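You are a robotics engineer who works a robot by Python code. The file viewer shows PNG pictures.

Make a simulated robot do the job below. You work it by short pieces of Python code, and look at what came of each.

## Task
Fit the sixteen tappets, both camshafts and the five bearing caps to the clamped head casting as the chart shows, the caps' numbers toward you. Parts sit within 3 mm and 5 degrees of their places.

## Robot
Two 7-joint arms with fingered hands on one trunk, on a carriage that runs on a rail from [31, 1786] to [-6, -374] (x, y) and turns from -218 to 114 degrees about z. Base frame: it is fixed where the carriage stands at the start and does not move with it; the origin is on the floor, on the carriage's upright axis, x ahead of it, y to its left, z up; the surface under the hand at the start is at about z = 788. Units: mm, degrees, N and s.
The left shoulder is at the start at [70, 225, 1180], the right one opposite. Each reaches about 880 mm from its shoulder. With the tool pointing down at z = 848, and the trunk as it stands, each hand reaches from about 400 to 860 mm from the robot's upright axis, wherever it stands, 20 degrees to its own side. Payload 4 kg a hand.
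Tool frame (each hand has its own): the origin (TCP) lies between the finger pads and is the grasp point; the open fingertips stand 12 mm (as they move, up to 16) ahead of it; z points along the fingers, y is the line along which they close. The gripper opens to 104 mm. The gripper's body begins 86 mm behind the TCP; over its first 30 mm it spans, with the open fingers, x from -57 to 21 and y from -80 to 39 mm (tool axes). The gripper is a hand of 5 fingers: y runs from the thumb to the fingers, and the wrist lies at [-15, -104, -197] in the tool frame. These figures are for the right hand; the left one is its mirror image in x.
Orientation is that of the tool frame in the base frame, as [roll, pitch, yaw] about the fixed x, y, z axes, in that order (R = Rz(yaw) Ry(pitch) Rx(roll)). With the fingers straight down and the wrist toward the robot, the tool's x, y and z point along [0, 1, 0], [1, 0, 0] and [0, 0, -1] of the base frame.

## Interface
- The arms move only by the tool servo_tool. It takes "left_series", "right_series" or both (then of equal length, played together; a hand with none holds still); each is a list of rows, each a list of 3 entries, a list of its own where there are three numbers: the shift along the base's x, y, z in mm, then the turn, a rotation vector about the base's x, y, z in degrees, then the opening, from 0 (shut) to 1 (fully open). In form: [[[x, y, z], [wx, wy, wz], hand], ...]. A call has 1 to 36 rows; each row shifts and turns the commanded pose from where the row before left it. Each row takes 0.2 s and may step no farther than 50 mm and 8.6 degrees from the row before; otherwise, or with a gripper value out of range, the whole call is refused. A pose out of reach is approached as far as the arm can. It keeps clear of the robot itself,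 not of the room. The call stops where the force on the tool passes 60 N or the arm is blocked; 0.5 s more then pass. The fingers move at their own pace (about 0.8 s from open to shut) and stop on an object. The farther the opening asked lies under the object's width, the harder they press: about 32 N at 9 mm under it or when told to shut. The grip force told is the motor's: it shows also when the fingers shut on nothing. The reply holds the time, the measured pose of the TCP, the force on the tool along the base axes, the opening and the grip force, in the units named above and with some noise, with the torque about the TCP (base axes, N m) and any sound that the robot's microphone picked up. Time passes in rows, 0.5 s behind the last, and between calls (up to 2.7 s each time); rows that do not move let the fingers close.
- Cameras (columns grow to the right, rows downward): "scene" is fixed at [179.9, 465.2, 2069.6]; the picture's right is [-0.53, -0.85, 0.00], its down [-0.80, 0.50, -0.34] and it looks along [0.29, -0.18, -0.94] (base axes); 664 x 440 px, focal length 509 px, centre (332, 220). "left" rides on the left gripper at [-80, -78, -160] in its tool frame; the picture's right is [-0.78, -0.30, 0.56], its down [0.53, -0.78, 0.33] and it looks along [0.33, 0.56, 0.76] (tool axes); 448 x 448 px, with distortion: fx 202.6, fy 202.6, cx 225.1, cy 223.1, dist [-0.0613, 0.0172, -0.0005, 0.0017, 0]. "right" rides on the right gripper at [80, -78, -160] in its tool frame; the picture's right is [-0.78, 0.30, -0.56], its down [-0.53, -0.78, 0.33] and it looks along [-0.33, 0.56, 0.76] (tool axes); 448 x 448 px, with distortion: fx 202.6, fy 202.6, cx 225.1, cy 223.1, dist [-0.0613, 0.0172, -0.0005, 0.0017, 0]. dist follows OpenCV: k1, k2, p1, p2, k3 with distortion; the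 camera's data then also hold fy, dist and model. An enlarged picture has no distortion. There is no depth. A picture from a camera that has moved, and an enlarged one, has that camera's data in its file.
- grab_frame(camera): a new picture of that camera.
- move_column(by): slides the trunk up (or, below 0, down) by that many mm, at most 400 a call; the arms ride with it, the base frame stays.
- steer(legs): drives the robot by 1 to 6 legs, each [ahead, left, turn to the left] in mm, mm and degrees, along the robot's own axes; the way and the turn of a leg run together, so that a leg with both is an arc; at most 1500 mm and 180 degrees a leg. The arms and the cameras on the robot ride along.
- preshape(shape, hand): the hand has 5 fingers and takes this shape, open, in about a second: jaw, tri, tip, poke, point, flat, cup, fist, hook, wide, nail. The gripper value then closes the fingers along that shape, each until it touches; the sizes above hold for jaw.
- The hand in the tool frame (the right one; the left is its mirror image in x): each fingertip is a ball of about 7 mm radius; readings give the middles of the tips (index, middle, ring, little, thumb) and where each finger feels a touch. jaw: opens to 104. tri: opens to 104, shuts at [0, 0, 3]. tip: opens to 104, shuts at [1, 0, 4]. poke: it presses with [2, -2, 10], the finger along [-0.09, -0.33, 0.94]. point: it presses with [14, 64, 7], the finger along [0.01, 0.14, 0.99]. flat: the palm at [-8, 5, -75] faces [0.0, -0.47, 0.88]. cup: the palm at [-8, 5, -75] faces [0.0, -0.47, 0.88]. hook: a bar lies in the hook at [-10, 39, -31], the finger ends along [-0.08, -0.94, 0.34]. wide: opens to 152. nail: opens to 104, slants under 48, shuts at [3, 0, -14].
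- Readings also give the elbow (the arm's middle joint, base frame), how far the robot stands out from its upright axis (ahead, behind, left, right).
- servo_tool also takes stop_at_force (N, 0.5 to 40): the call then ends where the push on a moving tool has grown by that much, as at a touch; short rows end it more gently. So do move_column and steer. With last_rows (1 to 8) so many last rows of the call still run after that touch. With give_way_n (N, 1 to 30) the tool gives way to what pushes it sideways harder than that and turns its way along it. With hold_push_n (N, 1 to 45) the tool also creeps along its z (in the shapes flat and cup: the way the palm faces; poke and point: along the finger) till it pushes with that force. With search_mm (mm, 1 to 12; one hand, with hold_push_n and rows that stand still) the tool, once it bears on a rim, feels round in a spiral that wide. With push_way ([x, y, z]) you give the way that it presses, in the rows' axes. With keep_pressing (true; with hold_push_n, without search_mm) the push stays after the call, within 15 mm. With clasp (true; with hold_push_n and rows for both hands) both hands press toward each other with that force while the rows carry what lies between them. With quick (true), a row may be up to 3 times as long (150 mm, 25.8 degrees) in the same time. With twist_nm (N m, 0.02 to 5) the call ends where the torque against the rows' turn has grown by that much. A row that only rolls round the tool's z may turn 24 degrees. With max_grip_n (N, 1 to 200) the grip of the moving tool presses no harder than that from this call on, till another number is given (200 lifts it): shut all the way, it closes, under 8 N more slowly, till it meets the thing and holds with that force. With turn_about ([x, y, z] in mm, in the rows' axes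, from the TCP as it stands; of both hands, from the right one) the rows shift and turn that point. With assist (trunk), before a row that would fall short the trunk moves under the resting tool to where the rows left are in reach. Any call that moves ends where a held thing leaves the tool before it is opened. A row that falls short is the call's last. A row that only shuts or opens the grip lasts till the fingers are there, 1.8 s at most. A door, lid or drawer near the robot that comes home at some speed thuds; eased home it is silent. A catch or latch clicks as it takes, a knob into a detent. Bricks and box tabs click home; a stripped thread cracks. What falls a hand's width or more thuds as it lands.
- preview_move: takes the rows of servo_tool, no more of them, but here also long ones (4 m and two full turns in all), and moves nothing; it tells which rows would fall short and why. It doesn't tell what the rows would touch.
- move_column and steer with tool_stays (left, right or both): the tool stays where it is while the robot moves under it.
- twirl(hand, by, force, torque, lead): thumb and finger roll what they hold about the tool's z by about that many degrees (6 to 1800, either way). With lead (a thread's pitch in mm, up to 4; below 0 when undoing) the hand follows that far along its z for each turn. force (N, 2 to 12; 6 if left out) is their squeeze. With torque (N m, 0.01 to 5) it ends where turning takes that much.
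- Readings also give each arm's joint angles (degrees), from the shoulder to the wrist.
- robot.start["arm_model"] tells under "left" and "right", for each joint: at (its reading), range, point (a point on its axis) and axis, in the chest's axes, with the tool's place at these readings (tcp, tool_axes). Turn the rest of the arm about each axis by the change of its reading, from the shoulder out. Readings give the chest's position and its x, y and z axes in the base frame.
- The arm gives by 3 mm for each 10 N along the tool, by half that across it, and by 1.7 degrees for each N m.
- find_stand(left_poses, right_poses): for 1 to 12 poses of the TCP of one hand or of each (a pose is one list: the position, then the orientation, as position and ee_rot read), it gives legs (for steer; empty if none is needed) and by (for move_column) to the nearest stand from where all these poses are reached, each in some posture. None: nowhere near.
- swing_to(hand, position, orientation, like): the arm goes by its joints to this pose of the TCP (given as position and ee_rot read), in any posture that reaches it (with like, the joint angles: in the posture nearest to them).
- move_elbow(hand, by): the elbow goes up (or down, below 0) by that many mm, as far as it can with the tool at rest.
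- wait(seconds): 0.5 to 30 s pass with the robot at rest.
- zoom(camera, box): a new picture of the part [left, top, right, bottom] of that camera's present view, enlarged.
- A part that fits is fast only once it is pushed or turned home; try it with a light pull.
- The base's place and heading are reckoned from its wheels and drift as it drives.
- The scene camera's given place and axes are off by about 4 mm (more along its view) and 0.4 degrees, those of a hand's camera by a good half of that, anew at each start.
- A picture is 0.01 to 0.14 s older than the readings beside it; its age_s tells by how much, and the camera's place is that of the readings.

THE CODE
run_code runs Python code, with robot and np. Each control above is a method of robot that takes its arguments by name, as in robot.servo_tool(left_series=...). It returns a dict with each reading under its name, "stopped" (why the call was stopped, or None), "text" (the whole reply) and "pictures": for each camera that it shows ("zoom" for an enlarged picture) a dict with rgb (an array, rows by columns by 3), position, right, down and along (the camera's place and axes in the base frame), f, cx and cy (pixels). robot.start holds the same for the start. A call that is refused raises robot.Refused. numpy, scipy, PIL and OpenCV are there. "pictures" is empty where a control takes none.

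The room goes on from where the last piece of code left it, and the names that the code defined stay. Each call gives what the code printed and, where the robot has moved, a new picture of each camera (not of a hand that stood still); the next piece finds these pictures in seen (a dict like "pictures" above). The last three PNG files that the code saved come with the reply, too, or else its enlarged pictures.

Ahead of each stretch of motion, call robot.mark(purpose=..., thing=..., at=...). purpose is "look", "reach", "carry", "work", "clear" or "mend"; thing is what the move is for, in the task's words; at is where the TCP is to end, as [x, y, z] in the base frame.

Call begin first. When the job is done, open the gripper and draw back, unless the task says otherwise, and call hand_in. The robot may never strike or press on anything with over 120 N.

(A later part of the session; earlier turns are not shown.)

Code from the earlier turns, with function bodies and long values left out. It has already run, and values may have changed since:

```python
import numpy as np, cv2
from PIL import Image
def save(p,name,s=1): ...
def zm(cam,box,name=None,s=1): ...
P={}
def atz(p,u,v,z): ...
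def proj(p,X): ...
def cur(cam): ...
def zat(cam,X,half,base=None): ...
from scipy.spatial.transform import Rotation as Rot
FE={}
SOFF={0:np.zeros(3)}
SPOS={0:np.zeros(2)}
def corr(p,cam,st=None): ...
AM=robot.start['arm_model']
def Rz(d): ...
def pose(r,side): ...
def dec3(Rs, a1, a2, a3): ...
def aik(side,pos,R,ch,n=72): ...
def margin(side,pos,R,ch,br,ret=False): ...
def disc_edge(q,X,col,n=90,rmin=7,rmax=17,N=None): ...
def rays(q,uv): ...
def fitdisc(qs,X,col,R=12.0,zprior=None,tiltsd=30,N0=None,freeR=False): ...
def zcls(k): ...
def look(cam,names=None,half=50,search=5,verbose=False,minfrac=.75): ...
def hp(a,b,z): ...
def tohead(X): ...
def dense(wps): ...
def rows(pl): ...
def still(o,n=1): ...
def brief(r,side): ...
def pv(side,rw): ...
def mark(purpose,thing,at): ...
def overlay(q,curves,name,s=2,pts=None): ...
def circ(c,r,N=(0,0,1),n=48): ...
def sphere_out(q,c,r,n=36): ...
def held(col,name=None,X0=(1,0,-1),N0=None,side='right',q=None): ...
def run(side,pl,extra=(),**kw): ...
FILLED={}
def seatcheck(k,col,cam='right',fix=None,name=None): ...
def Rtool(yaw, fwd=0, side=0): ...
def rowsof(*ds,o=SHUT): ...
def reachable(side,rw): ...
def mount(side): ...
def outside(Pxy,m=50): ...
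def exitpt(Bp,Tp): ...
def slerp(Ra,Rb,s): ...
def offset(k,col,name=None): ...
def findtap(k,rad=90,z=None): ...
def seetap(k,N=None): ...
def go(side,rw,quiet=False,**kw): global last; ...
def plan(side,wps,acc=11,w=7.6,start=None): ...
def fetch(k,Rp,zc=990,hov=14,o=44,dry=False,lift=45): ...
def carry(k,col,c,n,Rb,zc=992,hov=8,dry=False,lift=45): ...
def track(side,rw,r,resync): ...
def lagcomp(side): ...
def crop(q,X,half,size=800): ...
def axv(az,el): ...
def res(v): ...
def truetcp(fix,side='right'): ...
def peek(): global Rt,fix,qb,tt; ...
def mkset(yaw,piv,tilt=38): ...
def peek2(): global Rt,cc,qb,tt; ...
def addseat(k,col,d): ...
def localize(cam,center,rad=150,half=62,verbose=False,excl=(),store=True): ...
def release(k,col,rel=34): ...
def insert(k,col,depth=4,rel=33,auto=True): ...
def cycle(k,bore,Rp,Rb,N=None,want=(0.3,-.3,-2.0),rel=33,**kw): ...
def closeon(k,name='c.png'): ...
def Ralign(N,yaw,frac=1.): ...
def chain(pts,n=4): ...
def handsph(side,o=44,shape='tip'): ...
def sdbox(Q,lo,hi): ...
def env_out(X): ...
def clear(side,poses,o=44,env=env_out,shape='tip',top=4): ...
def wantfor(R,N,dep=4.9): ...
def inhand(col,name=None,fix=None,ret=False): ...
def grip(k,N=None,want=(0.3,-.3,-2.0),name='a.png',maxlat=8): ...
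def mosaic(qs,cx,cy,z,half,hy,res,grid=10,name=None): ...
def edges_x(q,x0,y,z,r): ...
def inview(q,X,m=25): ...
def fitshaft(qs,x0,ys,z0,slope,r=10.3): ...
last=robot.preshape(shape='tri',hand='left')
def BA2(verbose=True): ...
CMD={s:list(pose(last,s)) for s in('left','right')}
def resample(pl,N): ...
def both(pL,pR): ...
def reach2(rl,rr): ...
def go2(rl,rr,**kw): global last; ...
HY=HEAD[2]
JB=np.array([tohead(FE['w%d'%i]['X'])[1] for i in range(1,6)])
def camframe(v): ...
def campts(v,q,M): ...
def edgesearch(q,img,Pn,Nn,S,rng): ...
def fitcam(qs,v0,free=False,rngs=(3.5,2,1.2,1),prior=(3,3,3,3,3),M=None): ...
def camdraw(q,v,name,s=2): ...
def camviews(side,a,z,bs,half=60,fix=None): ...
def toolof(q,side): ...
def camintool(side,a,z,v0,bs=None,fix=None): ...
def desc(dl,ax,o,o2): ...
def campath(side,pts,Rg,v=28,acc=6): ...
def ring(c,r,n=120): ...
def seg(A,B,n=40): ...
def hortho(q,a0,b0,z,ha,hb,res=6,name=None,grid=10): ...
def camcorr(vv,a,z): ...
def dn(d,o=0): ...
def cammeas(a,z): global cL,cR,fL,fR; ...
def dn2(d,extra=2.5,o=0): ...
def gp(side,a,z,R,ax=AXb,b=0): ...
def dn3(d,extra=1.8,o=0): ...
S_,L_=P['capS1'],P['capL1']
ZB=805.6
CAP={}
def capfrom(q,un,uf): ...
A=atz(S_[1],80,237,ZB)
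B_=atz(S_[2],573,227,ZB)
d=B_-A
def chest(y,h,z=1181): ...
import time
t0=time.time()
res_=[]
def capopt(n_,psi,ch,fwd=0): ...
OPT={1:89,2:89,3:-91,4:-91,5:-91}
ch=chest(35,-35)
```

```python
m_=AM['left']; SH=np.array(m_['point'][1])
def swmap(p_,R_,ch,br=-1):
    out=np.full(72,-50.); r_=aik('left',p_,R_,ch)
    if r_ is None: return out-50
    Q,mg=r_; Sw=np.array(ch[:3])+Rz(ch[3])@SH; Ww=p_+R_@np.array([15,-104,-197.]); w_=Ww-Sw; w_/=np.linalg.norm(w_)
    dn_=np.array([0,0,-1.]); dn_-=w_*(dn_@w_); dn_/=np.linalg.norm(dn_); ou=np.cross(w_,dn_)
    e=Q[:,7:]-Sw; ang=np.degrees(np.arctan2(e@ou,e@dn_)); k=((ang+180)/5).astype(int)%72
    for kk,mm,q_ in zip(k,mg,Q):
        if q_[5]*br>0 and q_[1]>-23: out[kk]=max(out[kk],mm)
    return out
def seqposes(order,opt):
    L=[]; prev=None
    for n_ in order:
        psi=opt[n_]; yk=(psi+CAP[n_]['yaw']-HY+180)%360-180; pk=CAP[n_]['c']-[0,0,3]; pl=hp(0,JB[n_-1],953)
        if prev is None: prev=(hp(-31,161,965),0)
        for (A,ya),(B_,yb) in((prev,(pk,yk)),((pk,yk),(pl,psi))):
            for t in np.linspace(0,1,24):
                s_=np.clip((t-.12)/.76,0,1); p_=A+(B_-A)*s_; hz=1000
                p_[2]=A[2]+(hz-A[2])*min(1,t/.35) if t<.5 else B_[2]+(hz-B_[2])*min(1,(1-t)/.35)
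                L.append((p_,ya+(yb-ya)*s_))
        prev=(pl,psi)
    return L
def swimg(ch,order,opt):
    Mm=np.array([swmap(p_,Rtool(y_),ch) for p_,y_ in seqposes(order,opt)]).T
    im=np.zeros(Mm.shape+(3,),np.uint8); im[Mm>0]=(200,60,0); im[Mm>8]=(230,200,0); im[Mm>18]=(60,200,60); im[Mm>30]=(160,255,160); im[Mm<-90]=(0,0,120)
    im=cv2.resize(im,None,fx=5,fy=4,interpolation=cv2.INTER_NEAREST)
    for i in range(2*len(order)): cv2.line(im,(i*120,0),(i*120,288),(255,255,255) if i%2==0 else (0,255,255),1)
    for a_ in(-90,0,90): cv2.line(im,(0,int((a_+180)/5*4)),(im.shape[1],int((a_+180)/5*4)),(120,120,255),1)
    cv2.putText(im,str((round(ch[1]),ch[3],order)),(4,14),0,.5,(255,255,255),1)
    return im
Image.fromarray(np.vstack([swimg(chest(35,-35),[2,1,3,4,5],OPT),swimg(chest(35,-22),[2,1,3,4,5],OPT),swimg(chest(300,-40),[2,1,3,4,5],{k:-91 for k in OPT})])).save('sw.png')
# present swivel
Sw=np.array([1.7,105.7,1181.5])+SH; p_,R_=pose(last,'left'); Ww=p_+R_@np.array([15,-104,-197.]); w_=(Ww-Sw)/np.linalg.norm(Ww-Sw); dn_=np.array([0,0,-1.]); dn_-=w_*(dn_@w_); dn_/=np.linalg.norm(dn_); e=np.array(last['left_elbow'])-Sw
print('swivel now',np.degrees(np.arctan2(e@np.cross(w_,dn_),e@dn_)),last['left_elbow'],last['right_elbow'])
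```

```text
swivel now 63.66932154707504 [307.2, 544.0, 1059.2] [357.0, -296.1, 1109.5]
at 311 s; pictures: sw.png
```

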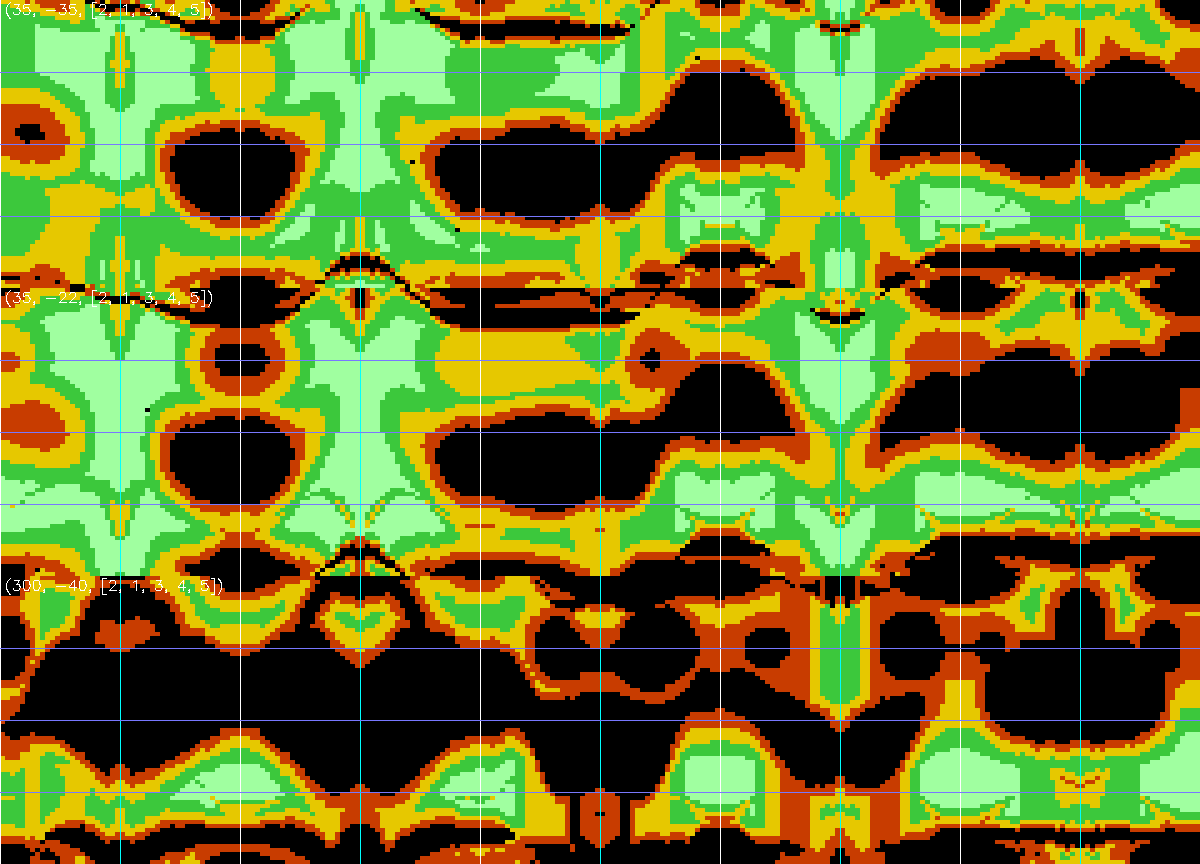

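```python
def capscore(n_,psi,ch,fwd,sd,lo=30,hi=100):
    yk=(psi+CAP[n_]['yaw']-HY+180)%360-180; pk=CAP[n_]['c']-[0,0,5]; pl=hp(0,JB[n_-1],950); m=99
    for p_,y_ in((pk,yk),(pl,psi),(pl+[0,0,45],psi),((pk+pl)/2*[1,1,0]+[0,0,990],(yk+psi)/2),(pk+[0,0,130],yk)):
        s_=swmap(p_,Rtool(y_,fwd,sd),ch); m=min(m,s_[(lo+180)//5:(hi+180)//5].max())
        if m<0: break
    return m
res_=[]; t0=time.time()
for z in(1181,1240,1300):
    for h in(-35,-25,-15):
        for y in(0,50,110,170):
            ch=chest(y,h,z); row=[]
            for n_ in range(1,6):
                best=max((capscore(n_,psi,ch,0,sd),psi,sd) for psi in(-91,89) for sd in(-12,0,12))
                row.append((int(best[0]),best[1],best[2]))
            res_.append((min(r_[0] for r_ in row),z,h,y,row))
res_.sort(key=lambda t:-t[0])
for t in res_[:16]: print(t)
print(time.time()-t0)
```

```text
(12, 1240, -25, 0, [(13, 89, 0), (12, 89, 12), (12, -91, 12), (28, -91, 12), (30, -91, -12)])
(11, 1240, -35, 0, [(13, 89, 0), (11, 89, 12), (14, -91, 12), (27, -91, 12), (23, -91, -12)])
(11, 1300, -35, 50, [(15, 89, 0), (13, 89, 12), (11, -91, 0), (27, -91, 12), (21, -91, -12)])
(11, 1300, -15, 50, [(15, 89, 0), (14, 89, 12), (11, -91, 0), (31, -91, 12), (38, -91, -12)])
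(10, 1240, -15, 0, [(13, 89, 0), (13, 89, 12), (10, -91, 12), (29, -91, 12), (33, -91, -12)])
(10, 1300, -15, 170, [(13, 89, 12), (10, 89, 12), (10, 89, 12), (19, -91, 0), (24, -91, -12)])
(9, 1300, -25, 50, [(14, 89, 0), (13, 89, 12), (9, 89, 12), (28, -91, 12), (27, -91, -12)])
(9, 1300, -15, 110, [(16, 89, 12), (12, 89, 12), (9, 89, 12), (25, -91, 12), (36, -91, -12)])
(7, 1181, -35, 0, [(11, 89, 0), (7, 89, 12), (10, -91, 12), (21, -91, 12), (22, -91, -12)])
(7, 1240, -35, 50, [(15, 89, 12), (9, 89, 12), (7, -91, 0), (22, -91, 12), (25, -91, 0)])
(7, 1240, -15, 50, [(16, 89, 12), (10, 89, 12), (7, 89, 12), (25, -91, 12), (33, -91, 0)])
(7, 1300, -25, 110, [(16, 89, 12), (11, 89, 12), (7, 89, 12), (23, -91, 12), (28, -91, -12)])
(6, 1181, -25, 0, [(8, 89, 0), (8, 89, 12), (6, -91, 12), (28, -91, 12), (28, -91, -12)])
(6, 1181, -15, 0, [(9, 89, 0), (9, 89, 12), (6, -91, 12), (33, -91, 12), (32, -91, -12)])
(6, 1240, -25, 50, [(15, 89, 12), (9, 89, 12), (6, -91, 0), (25, -91, 12), (30, -91, -12)])
(6, 1300, -35, 110, [(16, 89, 12), (11, 89, 12), (6, -91, 0), (20, -91, 12), (22, -91, 0)])
22.98594570159912
at 311 s; pictures: none, as the robot has not moved
```

```python
res_=[]; t0=time.time()
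for z in(1220,1260,1300):
    for h in(-28,-20,-12):
        for y in(0,40,80,120):
            ch=chest(y,h,z); row=[]
            for n_ in range(1,6):
                best=max((capscore(n_,psi,ch,8,sd),psi,sd) for psi in((89,) if n_<3 else (-91,89) if n_==3 else (-91,)) for sd in(-8,0,8))
                row.append((int(best[0]),best[1],best[2]))
            res_.append((min(r_[0] for r_ in row),z,h,y,row))
res_.sort(key=lambda t:-t[0])
for t in res_[:14]: print(t)
print(time.time()-t0)
print(SOFF,SPOS)
```

```text
(16, 1260, -28, 40, [(17, 89, 0), (16, 89, 8), (16, -91, 0), (28, -91, 0), (29, -91, -8)])
(16, 1300, -20, 40, [(16, 89, -8), (19, 89, 8), (16, -91, -8), (30, -91, 8), (32, -91, 0)])
(15, 1260, -20, 40, [(17, 89, 0), (17, 89, 8), (15, -91, 0), (27, -91, 8), (29, -91, 8)])
(15, 1260, -12, 40, [(18, 89, 0), (17, 89, 8), (15, -91, 0), (32, -91, 0), (38, -91, -8)])
(15, 1300, -20, 80, [(20, 89, 8), (18, 89, 8), (15, 89, 8), (26, -91, 8), (33, -91, 0)])
(15, 1300, -12, 80, [(19, 89, 0), (18, 89, 8), (15, 89, 8), (33, -91, 0), (29, -91, -8)])
(14, 1300, -20, 120, [(21, 89, 8), (17, 89, 8), (14, 89, 8), (24, -91, 8), (32, -91, -8)])
(14, 1300, -12, 120, [(21, 89, 8), (17, 89, 8), (14, 89, 8), (30, -91, 0), (20, -91, -8)])
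(13, 1220, -28, 40, [(18, 89, 8), (13, 89, 8), (13, -91, 8), (27, -91, 0), (28, -91, -8)])
(13, 1260, -12, 80, [(20, 89, 8), (16, 89, 8), (13, 89, 8), (29, -91, 0), (31, -91, -8)])
(13, 1300, -28, 40, [(16, 89, -8), (13, 89, 8), (15, 89, 8), (27, -91, 8), (24, -91, -8)])
(12, 1220, -12, 0, [(12, 89, -8), (16, 89, 8), (15, -91, 8), (30, -91, 8), (36, -91, -8)])
(12, 1220, -12, 40, [(17, 89, 8), (15, 89, 8), (12, 89, 8), (28, -91, 8), (34, -91, 0)])
(12, 1260, -28, 80, [(19, 89, 8), (15, 89, 8), (12, -91, 0), (25, -91, 8), (31, -91, 0)])
17.777166604995728
{0: array([-0.4, -0.2, -0. ]), 1: array([-1.2, -1. , -0. ]), 2: array([-1.2, -2.2,  0. ])} {0: array([0., 0.]), 1: array([  2., 107.]), 2: array([  2., 107.])}
at 311 s; pictures: none, as the robot has not moved
```

```python
FW=8
def capyaw(n_,psi): return (psi+CAP[n_]['yaw']-HY+180)%360-180
PSI={1:HY+90,2:HY+90,3:HY-90,4:HY-90,5:HY-90}
yk=capyaw(4,PSI[4]); print(yk)
for z in(1181,1265):
    for y,h in((108,.9),(40,-15)):
        for p_ in(CAP[4]['c']-[0,0,3],CAP[4]['c']+[0,0,130]):
            print(z,y,h,np.round(swmap(p_,Rtool(yk,FW),chest(y,h,z))[36:62:2]).astype(int))
pk=CAP[4]['c']+[0,0,32]
pL=plan('left',[dict(p=CMD['left'][0]+[-5,5,40],R=Rtool(3,-4),o=25/104,b=25),dict(p=np.array([540,600,985.]),R=Rtool(70,6),o=34/104,b=90),dict(p=pk+[0,0,40],R=Rtool(yk,FW),b=25),dict(p=pk,v=20)])
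pR=plan('right',[dict(p=CMD['right'][0]+[-8,0,40],o=30/104,b=25),dict(p=np.array([450,-170,1005.]),R=Rtool(0,8),o=50/104)])
rl,rr=both(pL,pR); print(len(rl),reach2(rl,rr))
```

```text
101.05320663961317
1181 108 0.9 [14 11 10 10 11 13 15 19 23 28 34 30 12]
1181 108 0.9 [-2 -5 -6 -7 -5 -3  1  6 11 17 24  9 15]
1181 40 -15 [20 18 17 17 18 20 23 27 31 36 30  9 45]
1181 40 -15 [ 3  1  1  1  3  6  9 14 19 25 32 38 38]
1265 108 0.9 [26 24 22 22 22 24 26 29 32 36 41 43 26]
1265 108 0.9 [ 7  5  4  3  4  7 10 14 19 24 30 21  4]
1265 40 -15 [33 31 30 29 30 31 33 35 39 42 47 51 56]
1265 40 -15 [14 12 11 11 12 14 17 21 25 23 20 42 48]
20 True
at 311 s; pictures: scene
```

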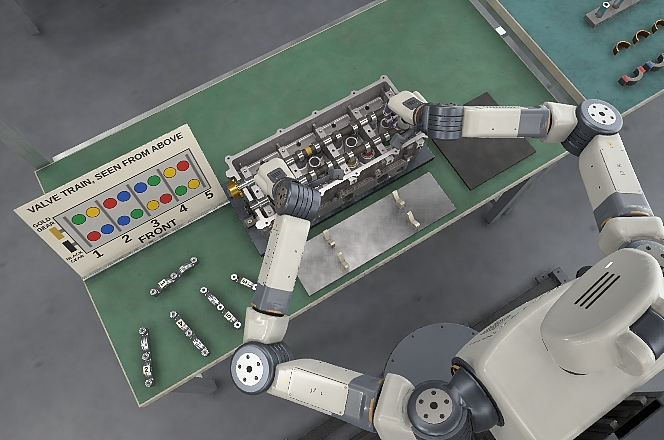

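```python
mark('clear','black-gear camshaft',CMD['left'][0]+[0,0,85])
last=robot.move_column(by=85); print(last['stopped'],last['chest position'],last['left_position'])
mark('reach','bearing cap 4',CAP[4]['c'])
last=robot.steer(legs=[[0,-70,-16]],tool_stays='left'); print(last['text'])
```

```text
None [2.4, 107.3, 1267.1] [651.6, 310.7, 1049.7]
time: 315.8
left_position: [651.8, 311.5, 1051.7]
left_ee_rot: [173.6, -0.3, 89.2]
left_contact_force: [-0.6, -0.4, 0.1]
left_ft_torque: [-0.01, 0.01, -0.03]
left_grip_width: 0.0
left_grasp_force: 23.9
left_shape: tri
left_fingertips: [[-5.4, 5.4, 3.8], [8.0, 1.3, 3.4], [25.1, -3.6, -66.4], [37.0, -5.7, -70.3], [-0.1, -2.2, 1.4]]
left_joint angles: [45.1, 77.3, -44.4, 110.3, 50.2, -64.0, 49.6]
left_elbow: [282.3, 535.5, 1215.1]
right_position: [587.5, -251.0, 1048.9]
right_ee_rot: [173.8, 0.2, 73.0]
right_contact_force: [1.0, -0.4, -1.1]
right_ft_torque: [0.0, 0.0, -0.01]
right_grip_width: 0.2
right_grasp_force: 24.4
right_shape: tri
right_fingertips: [[9.6, -0.6, 0.6], [-9.8, -6.6, -2.1], [-26.1, -3.7, -64.6], [-37.6, -4.6, -69.1], [0.2, 13.9, -3.5]]
right_joint angles: [74.5, 35.5, -74.9, 99.7, -140.4, 78.3, -115.2]
right_elbow: [227.3, -446.7, 1193.8]
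trunk travel left (down, up): [-761.0, 179.0]
robot x, y, heading: [-0.9, 38.0, -15.5]
stands out: [679.0, 605.0, 1938.0, 644.0]
chest position: [-0.3, 38.4, 1266.5]
chest axes: [[0.9651, -0.262, -0.0001], [0.262, 0.9651, 0.0003], [0.0, -0.0003, 1.0]]
at 316 s; pictures: scene, right, left
```

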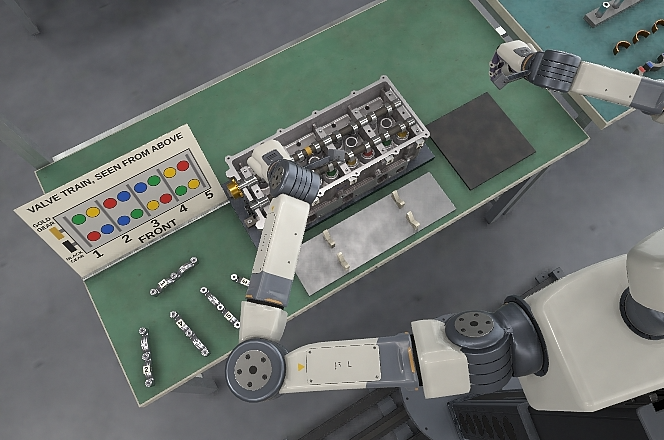

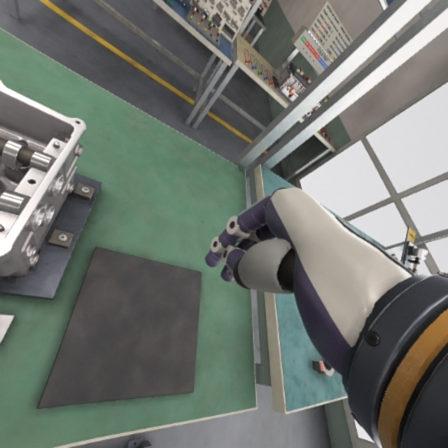

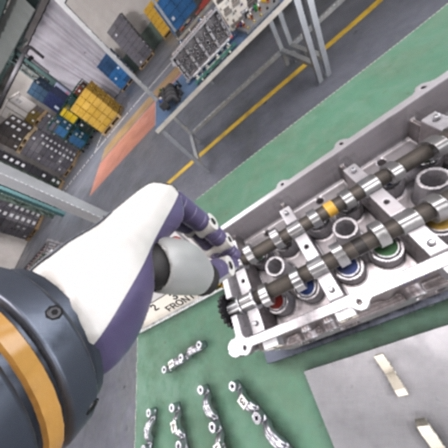

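```python
print({k:FE[k] for k in('w2','hF2','sF1')}, FILLED)
STAND=3; SOFF[3]=SOFF[2].copy(); SPOS[3]=np.array([-1.,38.])
SX=[k for k in FE if k[0]=='s']
fL=localize('left',hp(0,100,930),rad=260,verbose=True,excl=SX,half=50)
zm('scene',[215,60,440,230],'s.png',1.8)
save(zat('left',hp(-20,160,932),62),'l.png',2); save(zat('left',hp(-20,10,932),75),'l2.png',2)
```

```text
{'w2': {'X': array([682.3, 253.9, 932.4]), 'r': 3.6, 'pol': 1}, 'hF2': {'X': array([594.9, 236.5, 944.4]), 'r': 3.0, 'pol': 1}, 'sF1': {'X': array([644.2, 331.9, 912. ]), 'r': 12.03, 'pol': -1, 'col': 'r'}} {'B5': 'b', 'B7': 'y', 'B8': 'r', 'B6': 'g', 'B3': 'r', 'B2': 'y', 'B1': 'g', 'F3': 'b', 'F8': 'y', 'F5': 'y', 'F7': 'g', 'F6': 'r', 'F4': 'g', 'F1': 'r', 'F2': 'b', 'B4': 'b'}
left w2 True (array([-1.5,  0.3,  0. ]), 3.37, 50, 0.15, 1.0)
left T1 True (array([-1.4,  0.2,  0. ]), 11.69, 100, 0.23, 1.0)
left T2 True (array([-1.5,  0.5,  0. ]), 11.71, 100, 0.25, 1.0)
left hB2 True (array([-1.9,  0.5,  0. ]), 2.79, 50, 0.1, 1.0)
left hB4 True (array([-2.1,  1.6,  0. ]), 2.83, 50, 0.27, 1.0)
left hB3 True (array([-2. ,  0.8,  0. ]), 2.82, 50, 0.11, 1.0)
left w1 True (array([-1.4,  0.1,  0. ]), 3.37, 50, 0.25, 1.0)
left w3 True (array([-1.6,  0.7,  0. ]), 3.44, 50, 0.17, 1.0)
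left hF2 True (array([-1.3,  0.3,  0. ]), 2.96, 50, 0.2, 1.0)
loc 9 rms 0.04 shift [ 1.14 -0.39  0.79] turn [-0.13 -0.02 -0.04]
at 316 s; pictures: s.png, l.png, l2.png
```

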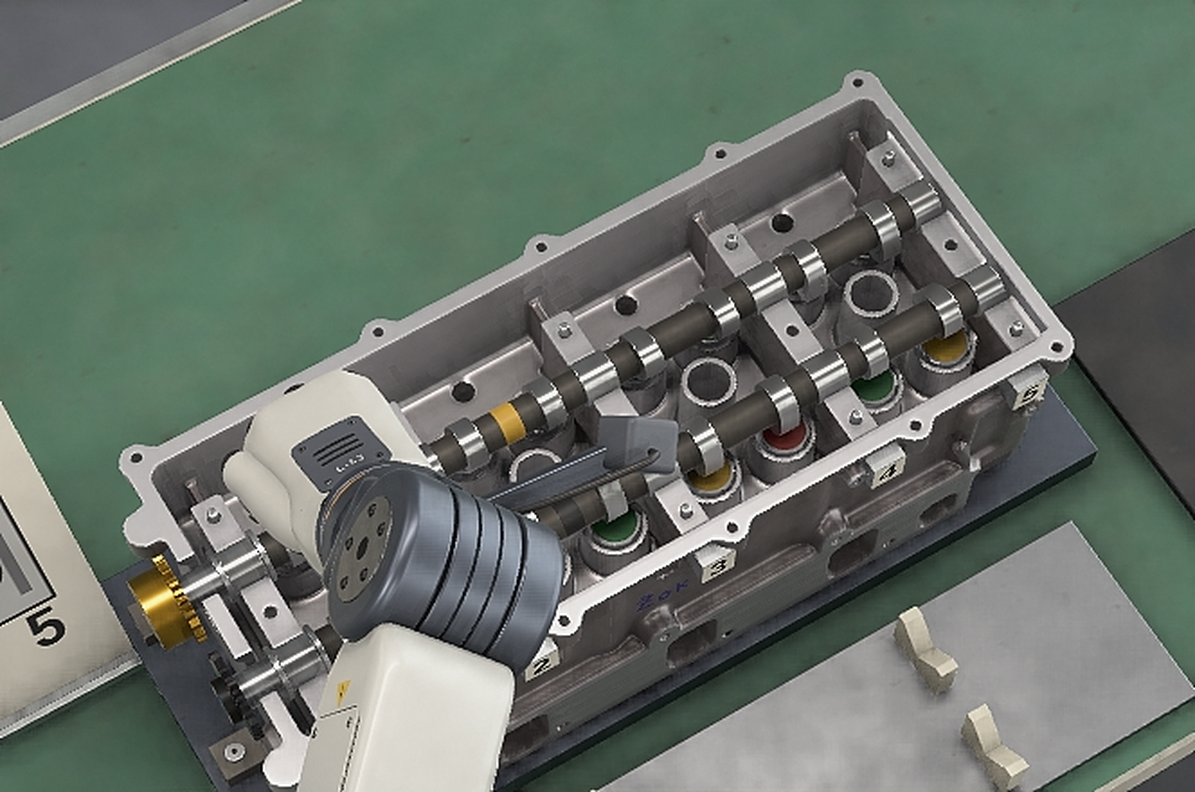

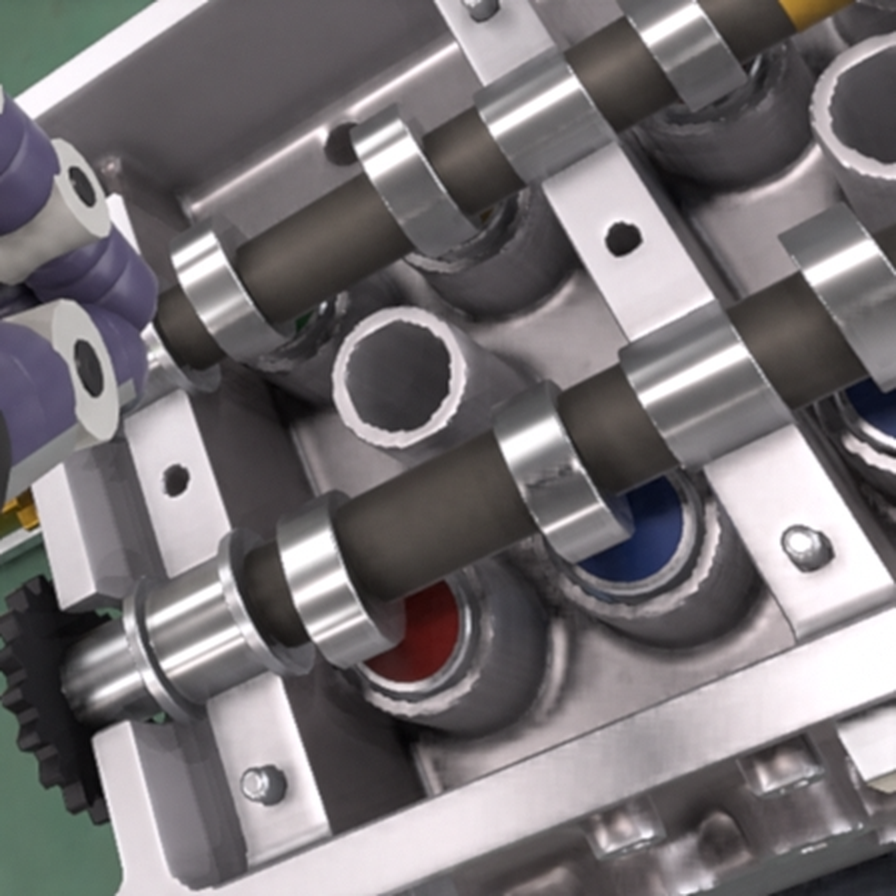

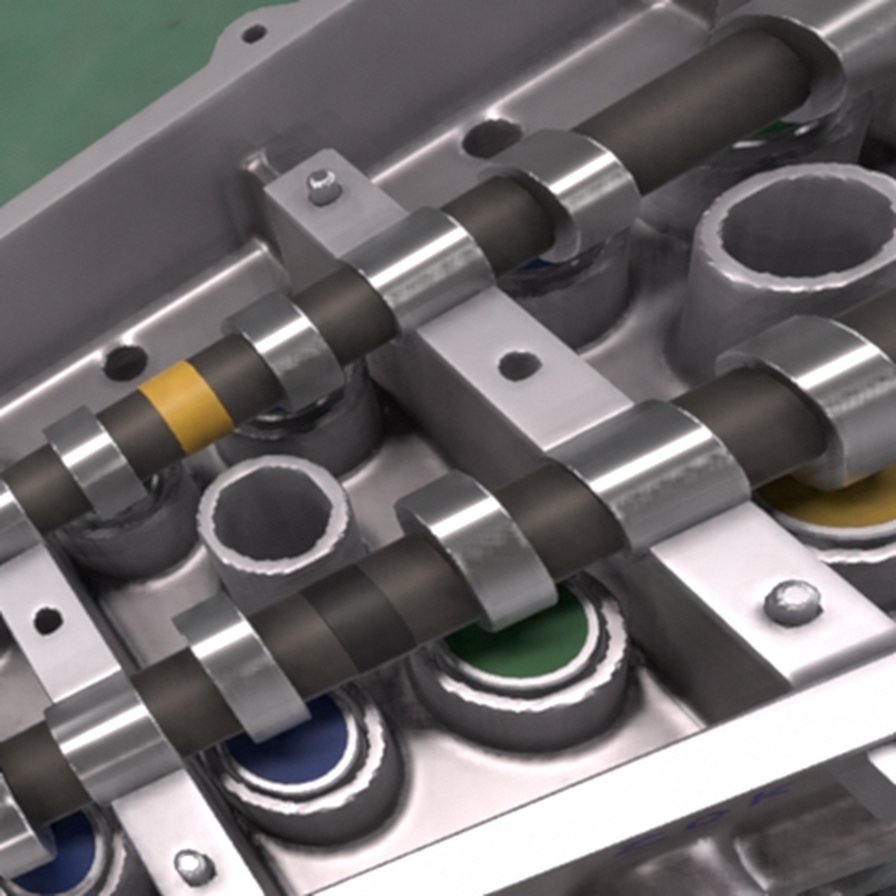

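```python
SOFF[3]=SOFF[2]+[.6,-.2,0]
for s in('left','right'): CMD[s]=list(pose(last,s))
def longrows(poses,start=None):
    p0,R0_=start or CMD['left']; out=[]
    for p_,R_ in poses:
        out.append([[float(x) for x in p_-p0],[float(x) for x in Rot.from_matrix(R_@R0_.T).as_rotvec(degrees=True)],0.3]); p0,R0_=p_,R_
    return out
def capseq(n_,psi,yprev,pprev,fw=FW,sd=0):
    yk=capyaw(n_,psi); pk=CAP[n_]['c']-[0,0,3]; pl=hp(0,JB[n_-1],952); R_=lambda y:Rtool(y,fw,sd); hi=lambda p_,z:np.r_[p_[:2],z]
    return [(hi((pprev+pk)/2,985),R_((yprev+yk)/2)),(hi(pk,870),R_(yk)),(pk,R_(yk)),(hi(pk,900),R_(yk)),(hi((pk+pl)/2,1005),R_((yk+psi)/2)),(hi(pl,1000),R_(psi)),(pl,R_(psi)),(hi(pl,990),R_(psi))]
def pv(seq):
    L=[]; y_=-1; p_=CMD['left'][0]
    for n_,psi,fw,sd in seq: L+=capseq(n_,psi,y_,p_,fw,sd); y_=psi; p_=L[-1][0]
    t=robot.preview_move(left_series=longrows(L))['text']; print(seq,'\n   ',t[:900])
pv([(4,HY-90,8,0),(5,HY-90,8,0)])
pv([(3,HY+90,8,0),(2,HY+90,8,0)])
pv([(2,HY+90,8,0),(1,HY+90,8,0)])
pv([(3,HY-90,8,0)])
```

```text
[(4, np.float64(-91.05212854667842), 8, 0), (5, np.float64(-91.05212854667842), 8, 0)] 
    every row is in reach
left fingertips at the last pose, as now bent (base frame): [[674.0, -66.0, 984.0], [687.0, -64.0, 985.0], [704.0, -68.0, 1054.0], [716.0, -67.0, 1059.0], [679.0, -60.0, 987.0]]
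[(3, np.float64(88.94787145332158), 8, 0), (2, np.float64(88.94787145332158), 8, 0)] 
    every row is in reach
left fingertips at the last pose, as now bent (base frame): [[690.0, 261.0, 984.0], [677.0, 258.0, 985.0], [660.0, 262.0, 1054.0], [648.0, 261.0, 1059.0], [684.0, 254.0, 987.0]]
[(2, np.float64(88.94787145332158), 8, 0), (1, np.float64(88.94787145332158), 8, 0)] 
    every row is in reach
left fingertips at the last pose, as now bent (base frame): [[692.0, 368.0, 984.0], [679.0, 365.0, 985.0], [662.0, 369.0, 1054.0], [650.0, 368.0, 1059.0], [686.0, 361.0, 987.0]]
[(3, np.float64(-91.05212854667842), 8, 0)] 
    every row is in reach
left fingertips at the last pose, as now bent (base frame): [[677.0, 144.0, 984.0], [690.0, 147.0, 985.0], [707.0, 143.0, 1054.0], [719.0, 144.0, 1059.0], [683.0, 151.0, 987.0]]
at 316 s; pictures: scene
```

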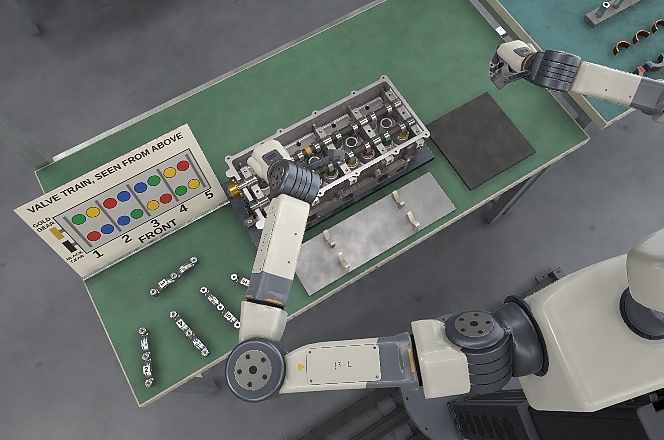

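```python
yk=capyaw(4,PSI[4]); Rk=Rtool(yk,FW); pk=CAP[4]['c']+[0,0,26]
mark('reach','bearing cap 4',CAP[4]['c']-[0,0,3])
pL=plan('left',[dict(p=np.array([530,610,960.]),R=Rtool(78,7),o=32/104,b=110),dict(p=pk+[0,0,25],R=Rk,b=20),dict(p=pk,v=20)])
pR=plan('right',[dict(p=np.array([470,-290,1040.]),R=Rtool(-16,4),o=50/104)])
rl,rr=both(pL,pR); print(len(rl),reach2(rl,rr))
r=go2(rl,rr)
save(cur('left'),'l.png',2); qa=corr(zat('left',CAP[4]['c']+[25,5,-8],62),'left'); save(qa,'l2.png',2); zm('scene',[130,280,250,360],'s.png',1.5)
```

```text
18 True
left t 320.7 p [503.9 674.9 828.5] e [ 1.7  0.1 -1.9] F [0.4, 0.8, 0.9]  T [0.01, -0.02, 0.01] w 31.5 g 0.0 q [ 25  84 -61  68  66 -62 113]
right t 320.7 p [ 472.7 -288.3 1038.4] e [ 1.6  1.  -1. ] F [0.0, -0.1, 0.1]  T [0.0, 0.01, 0.01] w 47.8 g 0.1 q [  72   51  -73  117 -128   83 -116]
at 321 s; pictures: scene, right, left, l.png, l2.png, s.png
```

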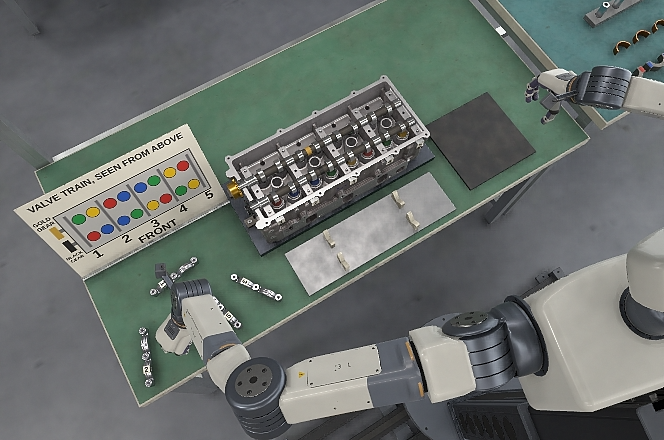

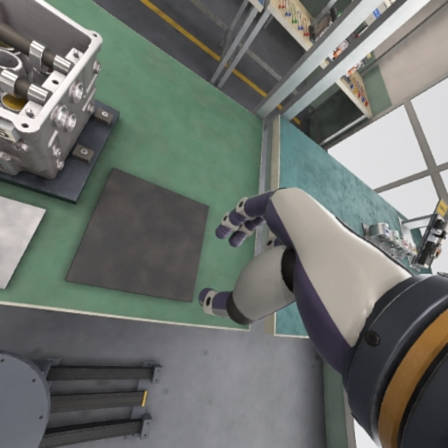

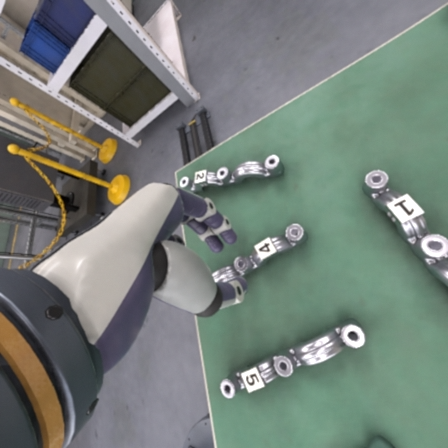

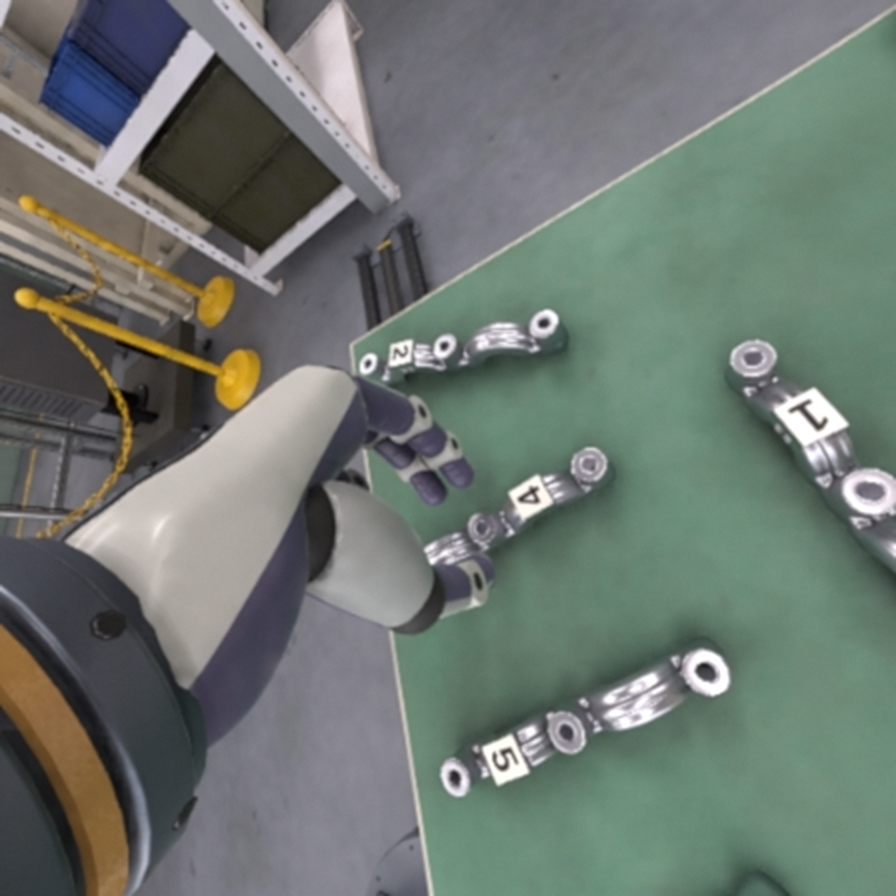

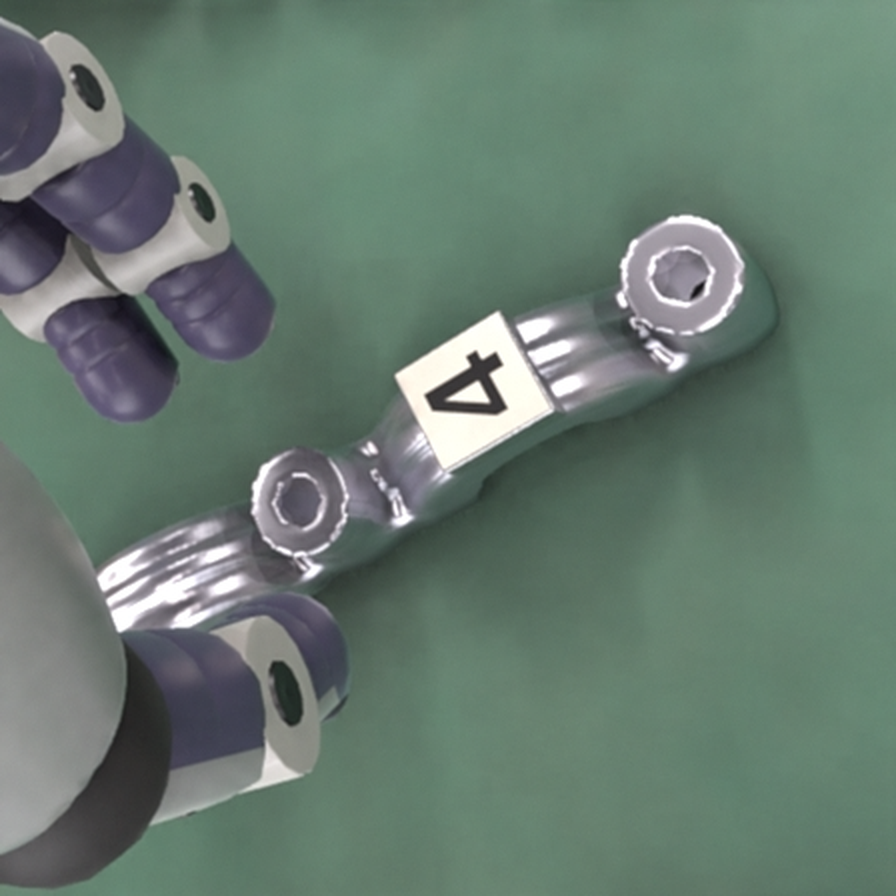

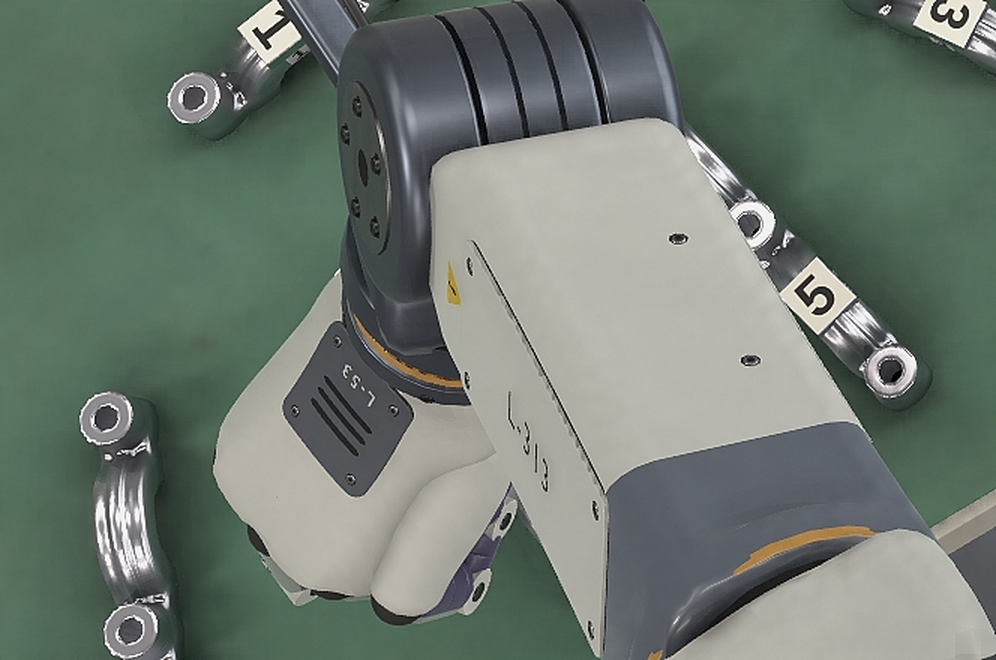

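```python
bL=corr(cur('left'),'left')
def cp(n_,s,t,h): return np.r_[CAP[n_]['c'][:2],782.6]+Rz(CAP[n_]['yaw'])@np.array([s,t,h])
Q2=corr(zat('left',cp(2,0,0,12),58,base=bL),'left'); Q5=corr(zat('left',cp(5,0,0,15),80,base=bL),'left'); Q4=corr(zat('left',cp(4,-32,0,18),45,base=bL),'left'); Q1=corr(zat('left',cp(1,-32,0,18),55,base=bL),'left')
def rect(q,o,e1,e2,r1,r2,res=6):
    s=np.arange(r1[0],r1[1],1/res); h=np.arange(r2[1],r2[0],-1/res); Hh,Ss=np.meshgrid(h,s,indexing='ij')
    uv=proj(q,o+np.outer(Ss.ravel(),e1)+np.outer(Hh.ravel(),e2)).reshape(len(h),len(s),2).astype(np.float32)-.5
    im=cv2.remap(np.ascontiguousarray(q['rgb']).astype(np.uint8),uv[...,0],uv[...,1],cv2.INTER_CUBIC); ov=im.copy()
    for x in np.arange(np.ceil(r1[0]/10)*10,r1[1],10): c_=int((x-r1[0])*res); cv2.line(ov,(c_,0),(c_,im.shape[0]),(0,255,255),1)
    for y in np.arange(np.ceil(r2[0]/5)*5,r2[1],5): r_=int((r2[1]-y)*res); cv2.line(ov,(0,r_),(im.shape[1],r_),(0,255,255),1)
    im=cv2.addWeighted(im,.8,ov,.2,0)
    for x in np.arange(np.ceil(r1[0]/10)*10,r1[1],10): cv2.putText(im,'%d'%x,(int((x-r1[0])*res)-8,10),0,.35,(255,255,0),1)
    for y in np.arange(np.ceil(r2[0]/5)*5,r2[1],5): cv2.putText(im,'%d'%y,(1,int((r2[1]-y)*res)+4),0,.35,(255,255,0),1)
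    return im
ez=np.array([0,0,1.])
def ex(n_): return Rz(CAP[n_]['yaw'])[:,0]
def ey(n_): return Rz(CAP[n_]['yaw'])[:,1]
ims=[rect(Q2,cp(2,0,-7.5,0),ex(2),ez,(-80,80),(-6,40),8),rect(Q5,cp(5,0,0,23),ex(5),ey(5),(-80,80),(-16,16),8),rect(Q4,cp(4,0,0,23),ex(4),ey(4),(-80,80),(-16,16),8),rect(P['capL1'][1],cp(3,0,7.5,0),ex(3),ez,(-80,80),(-6,40),8)]
Image.fromarray(np.vstack(ims)).save('c.png'); save(Q2,'q2.png',2)
```

```text
at 321 s; pictures: c.png, q2.png
```

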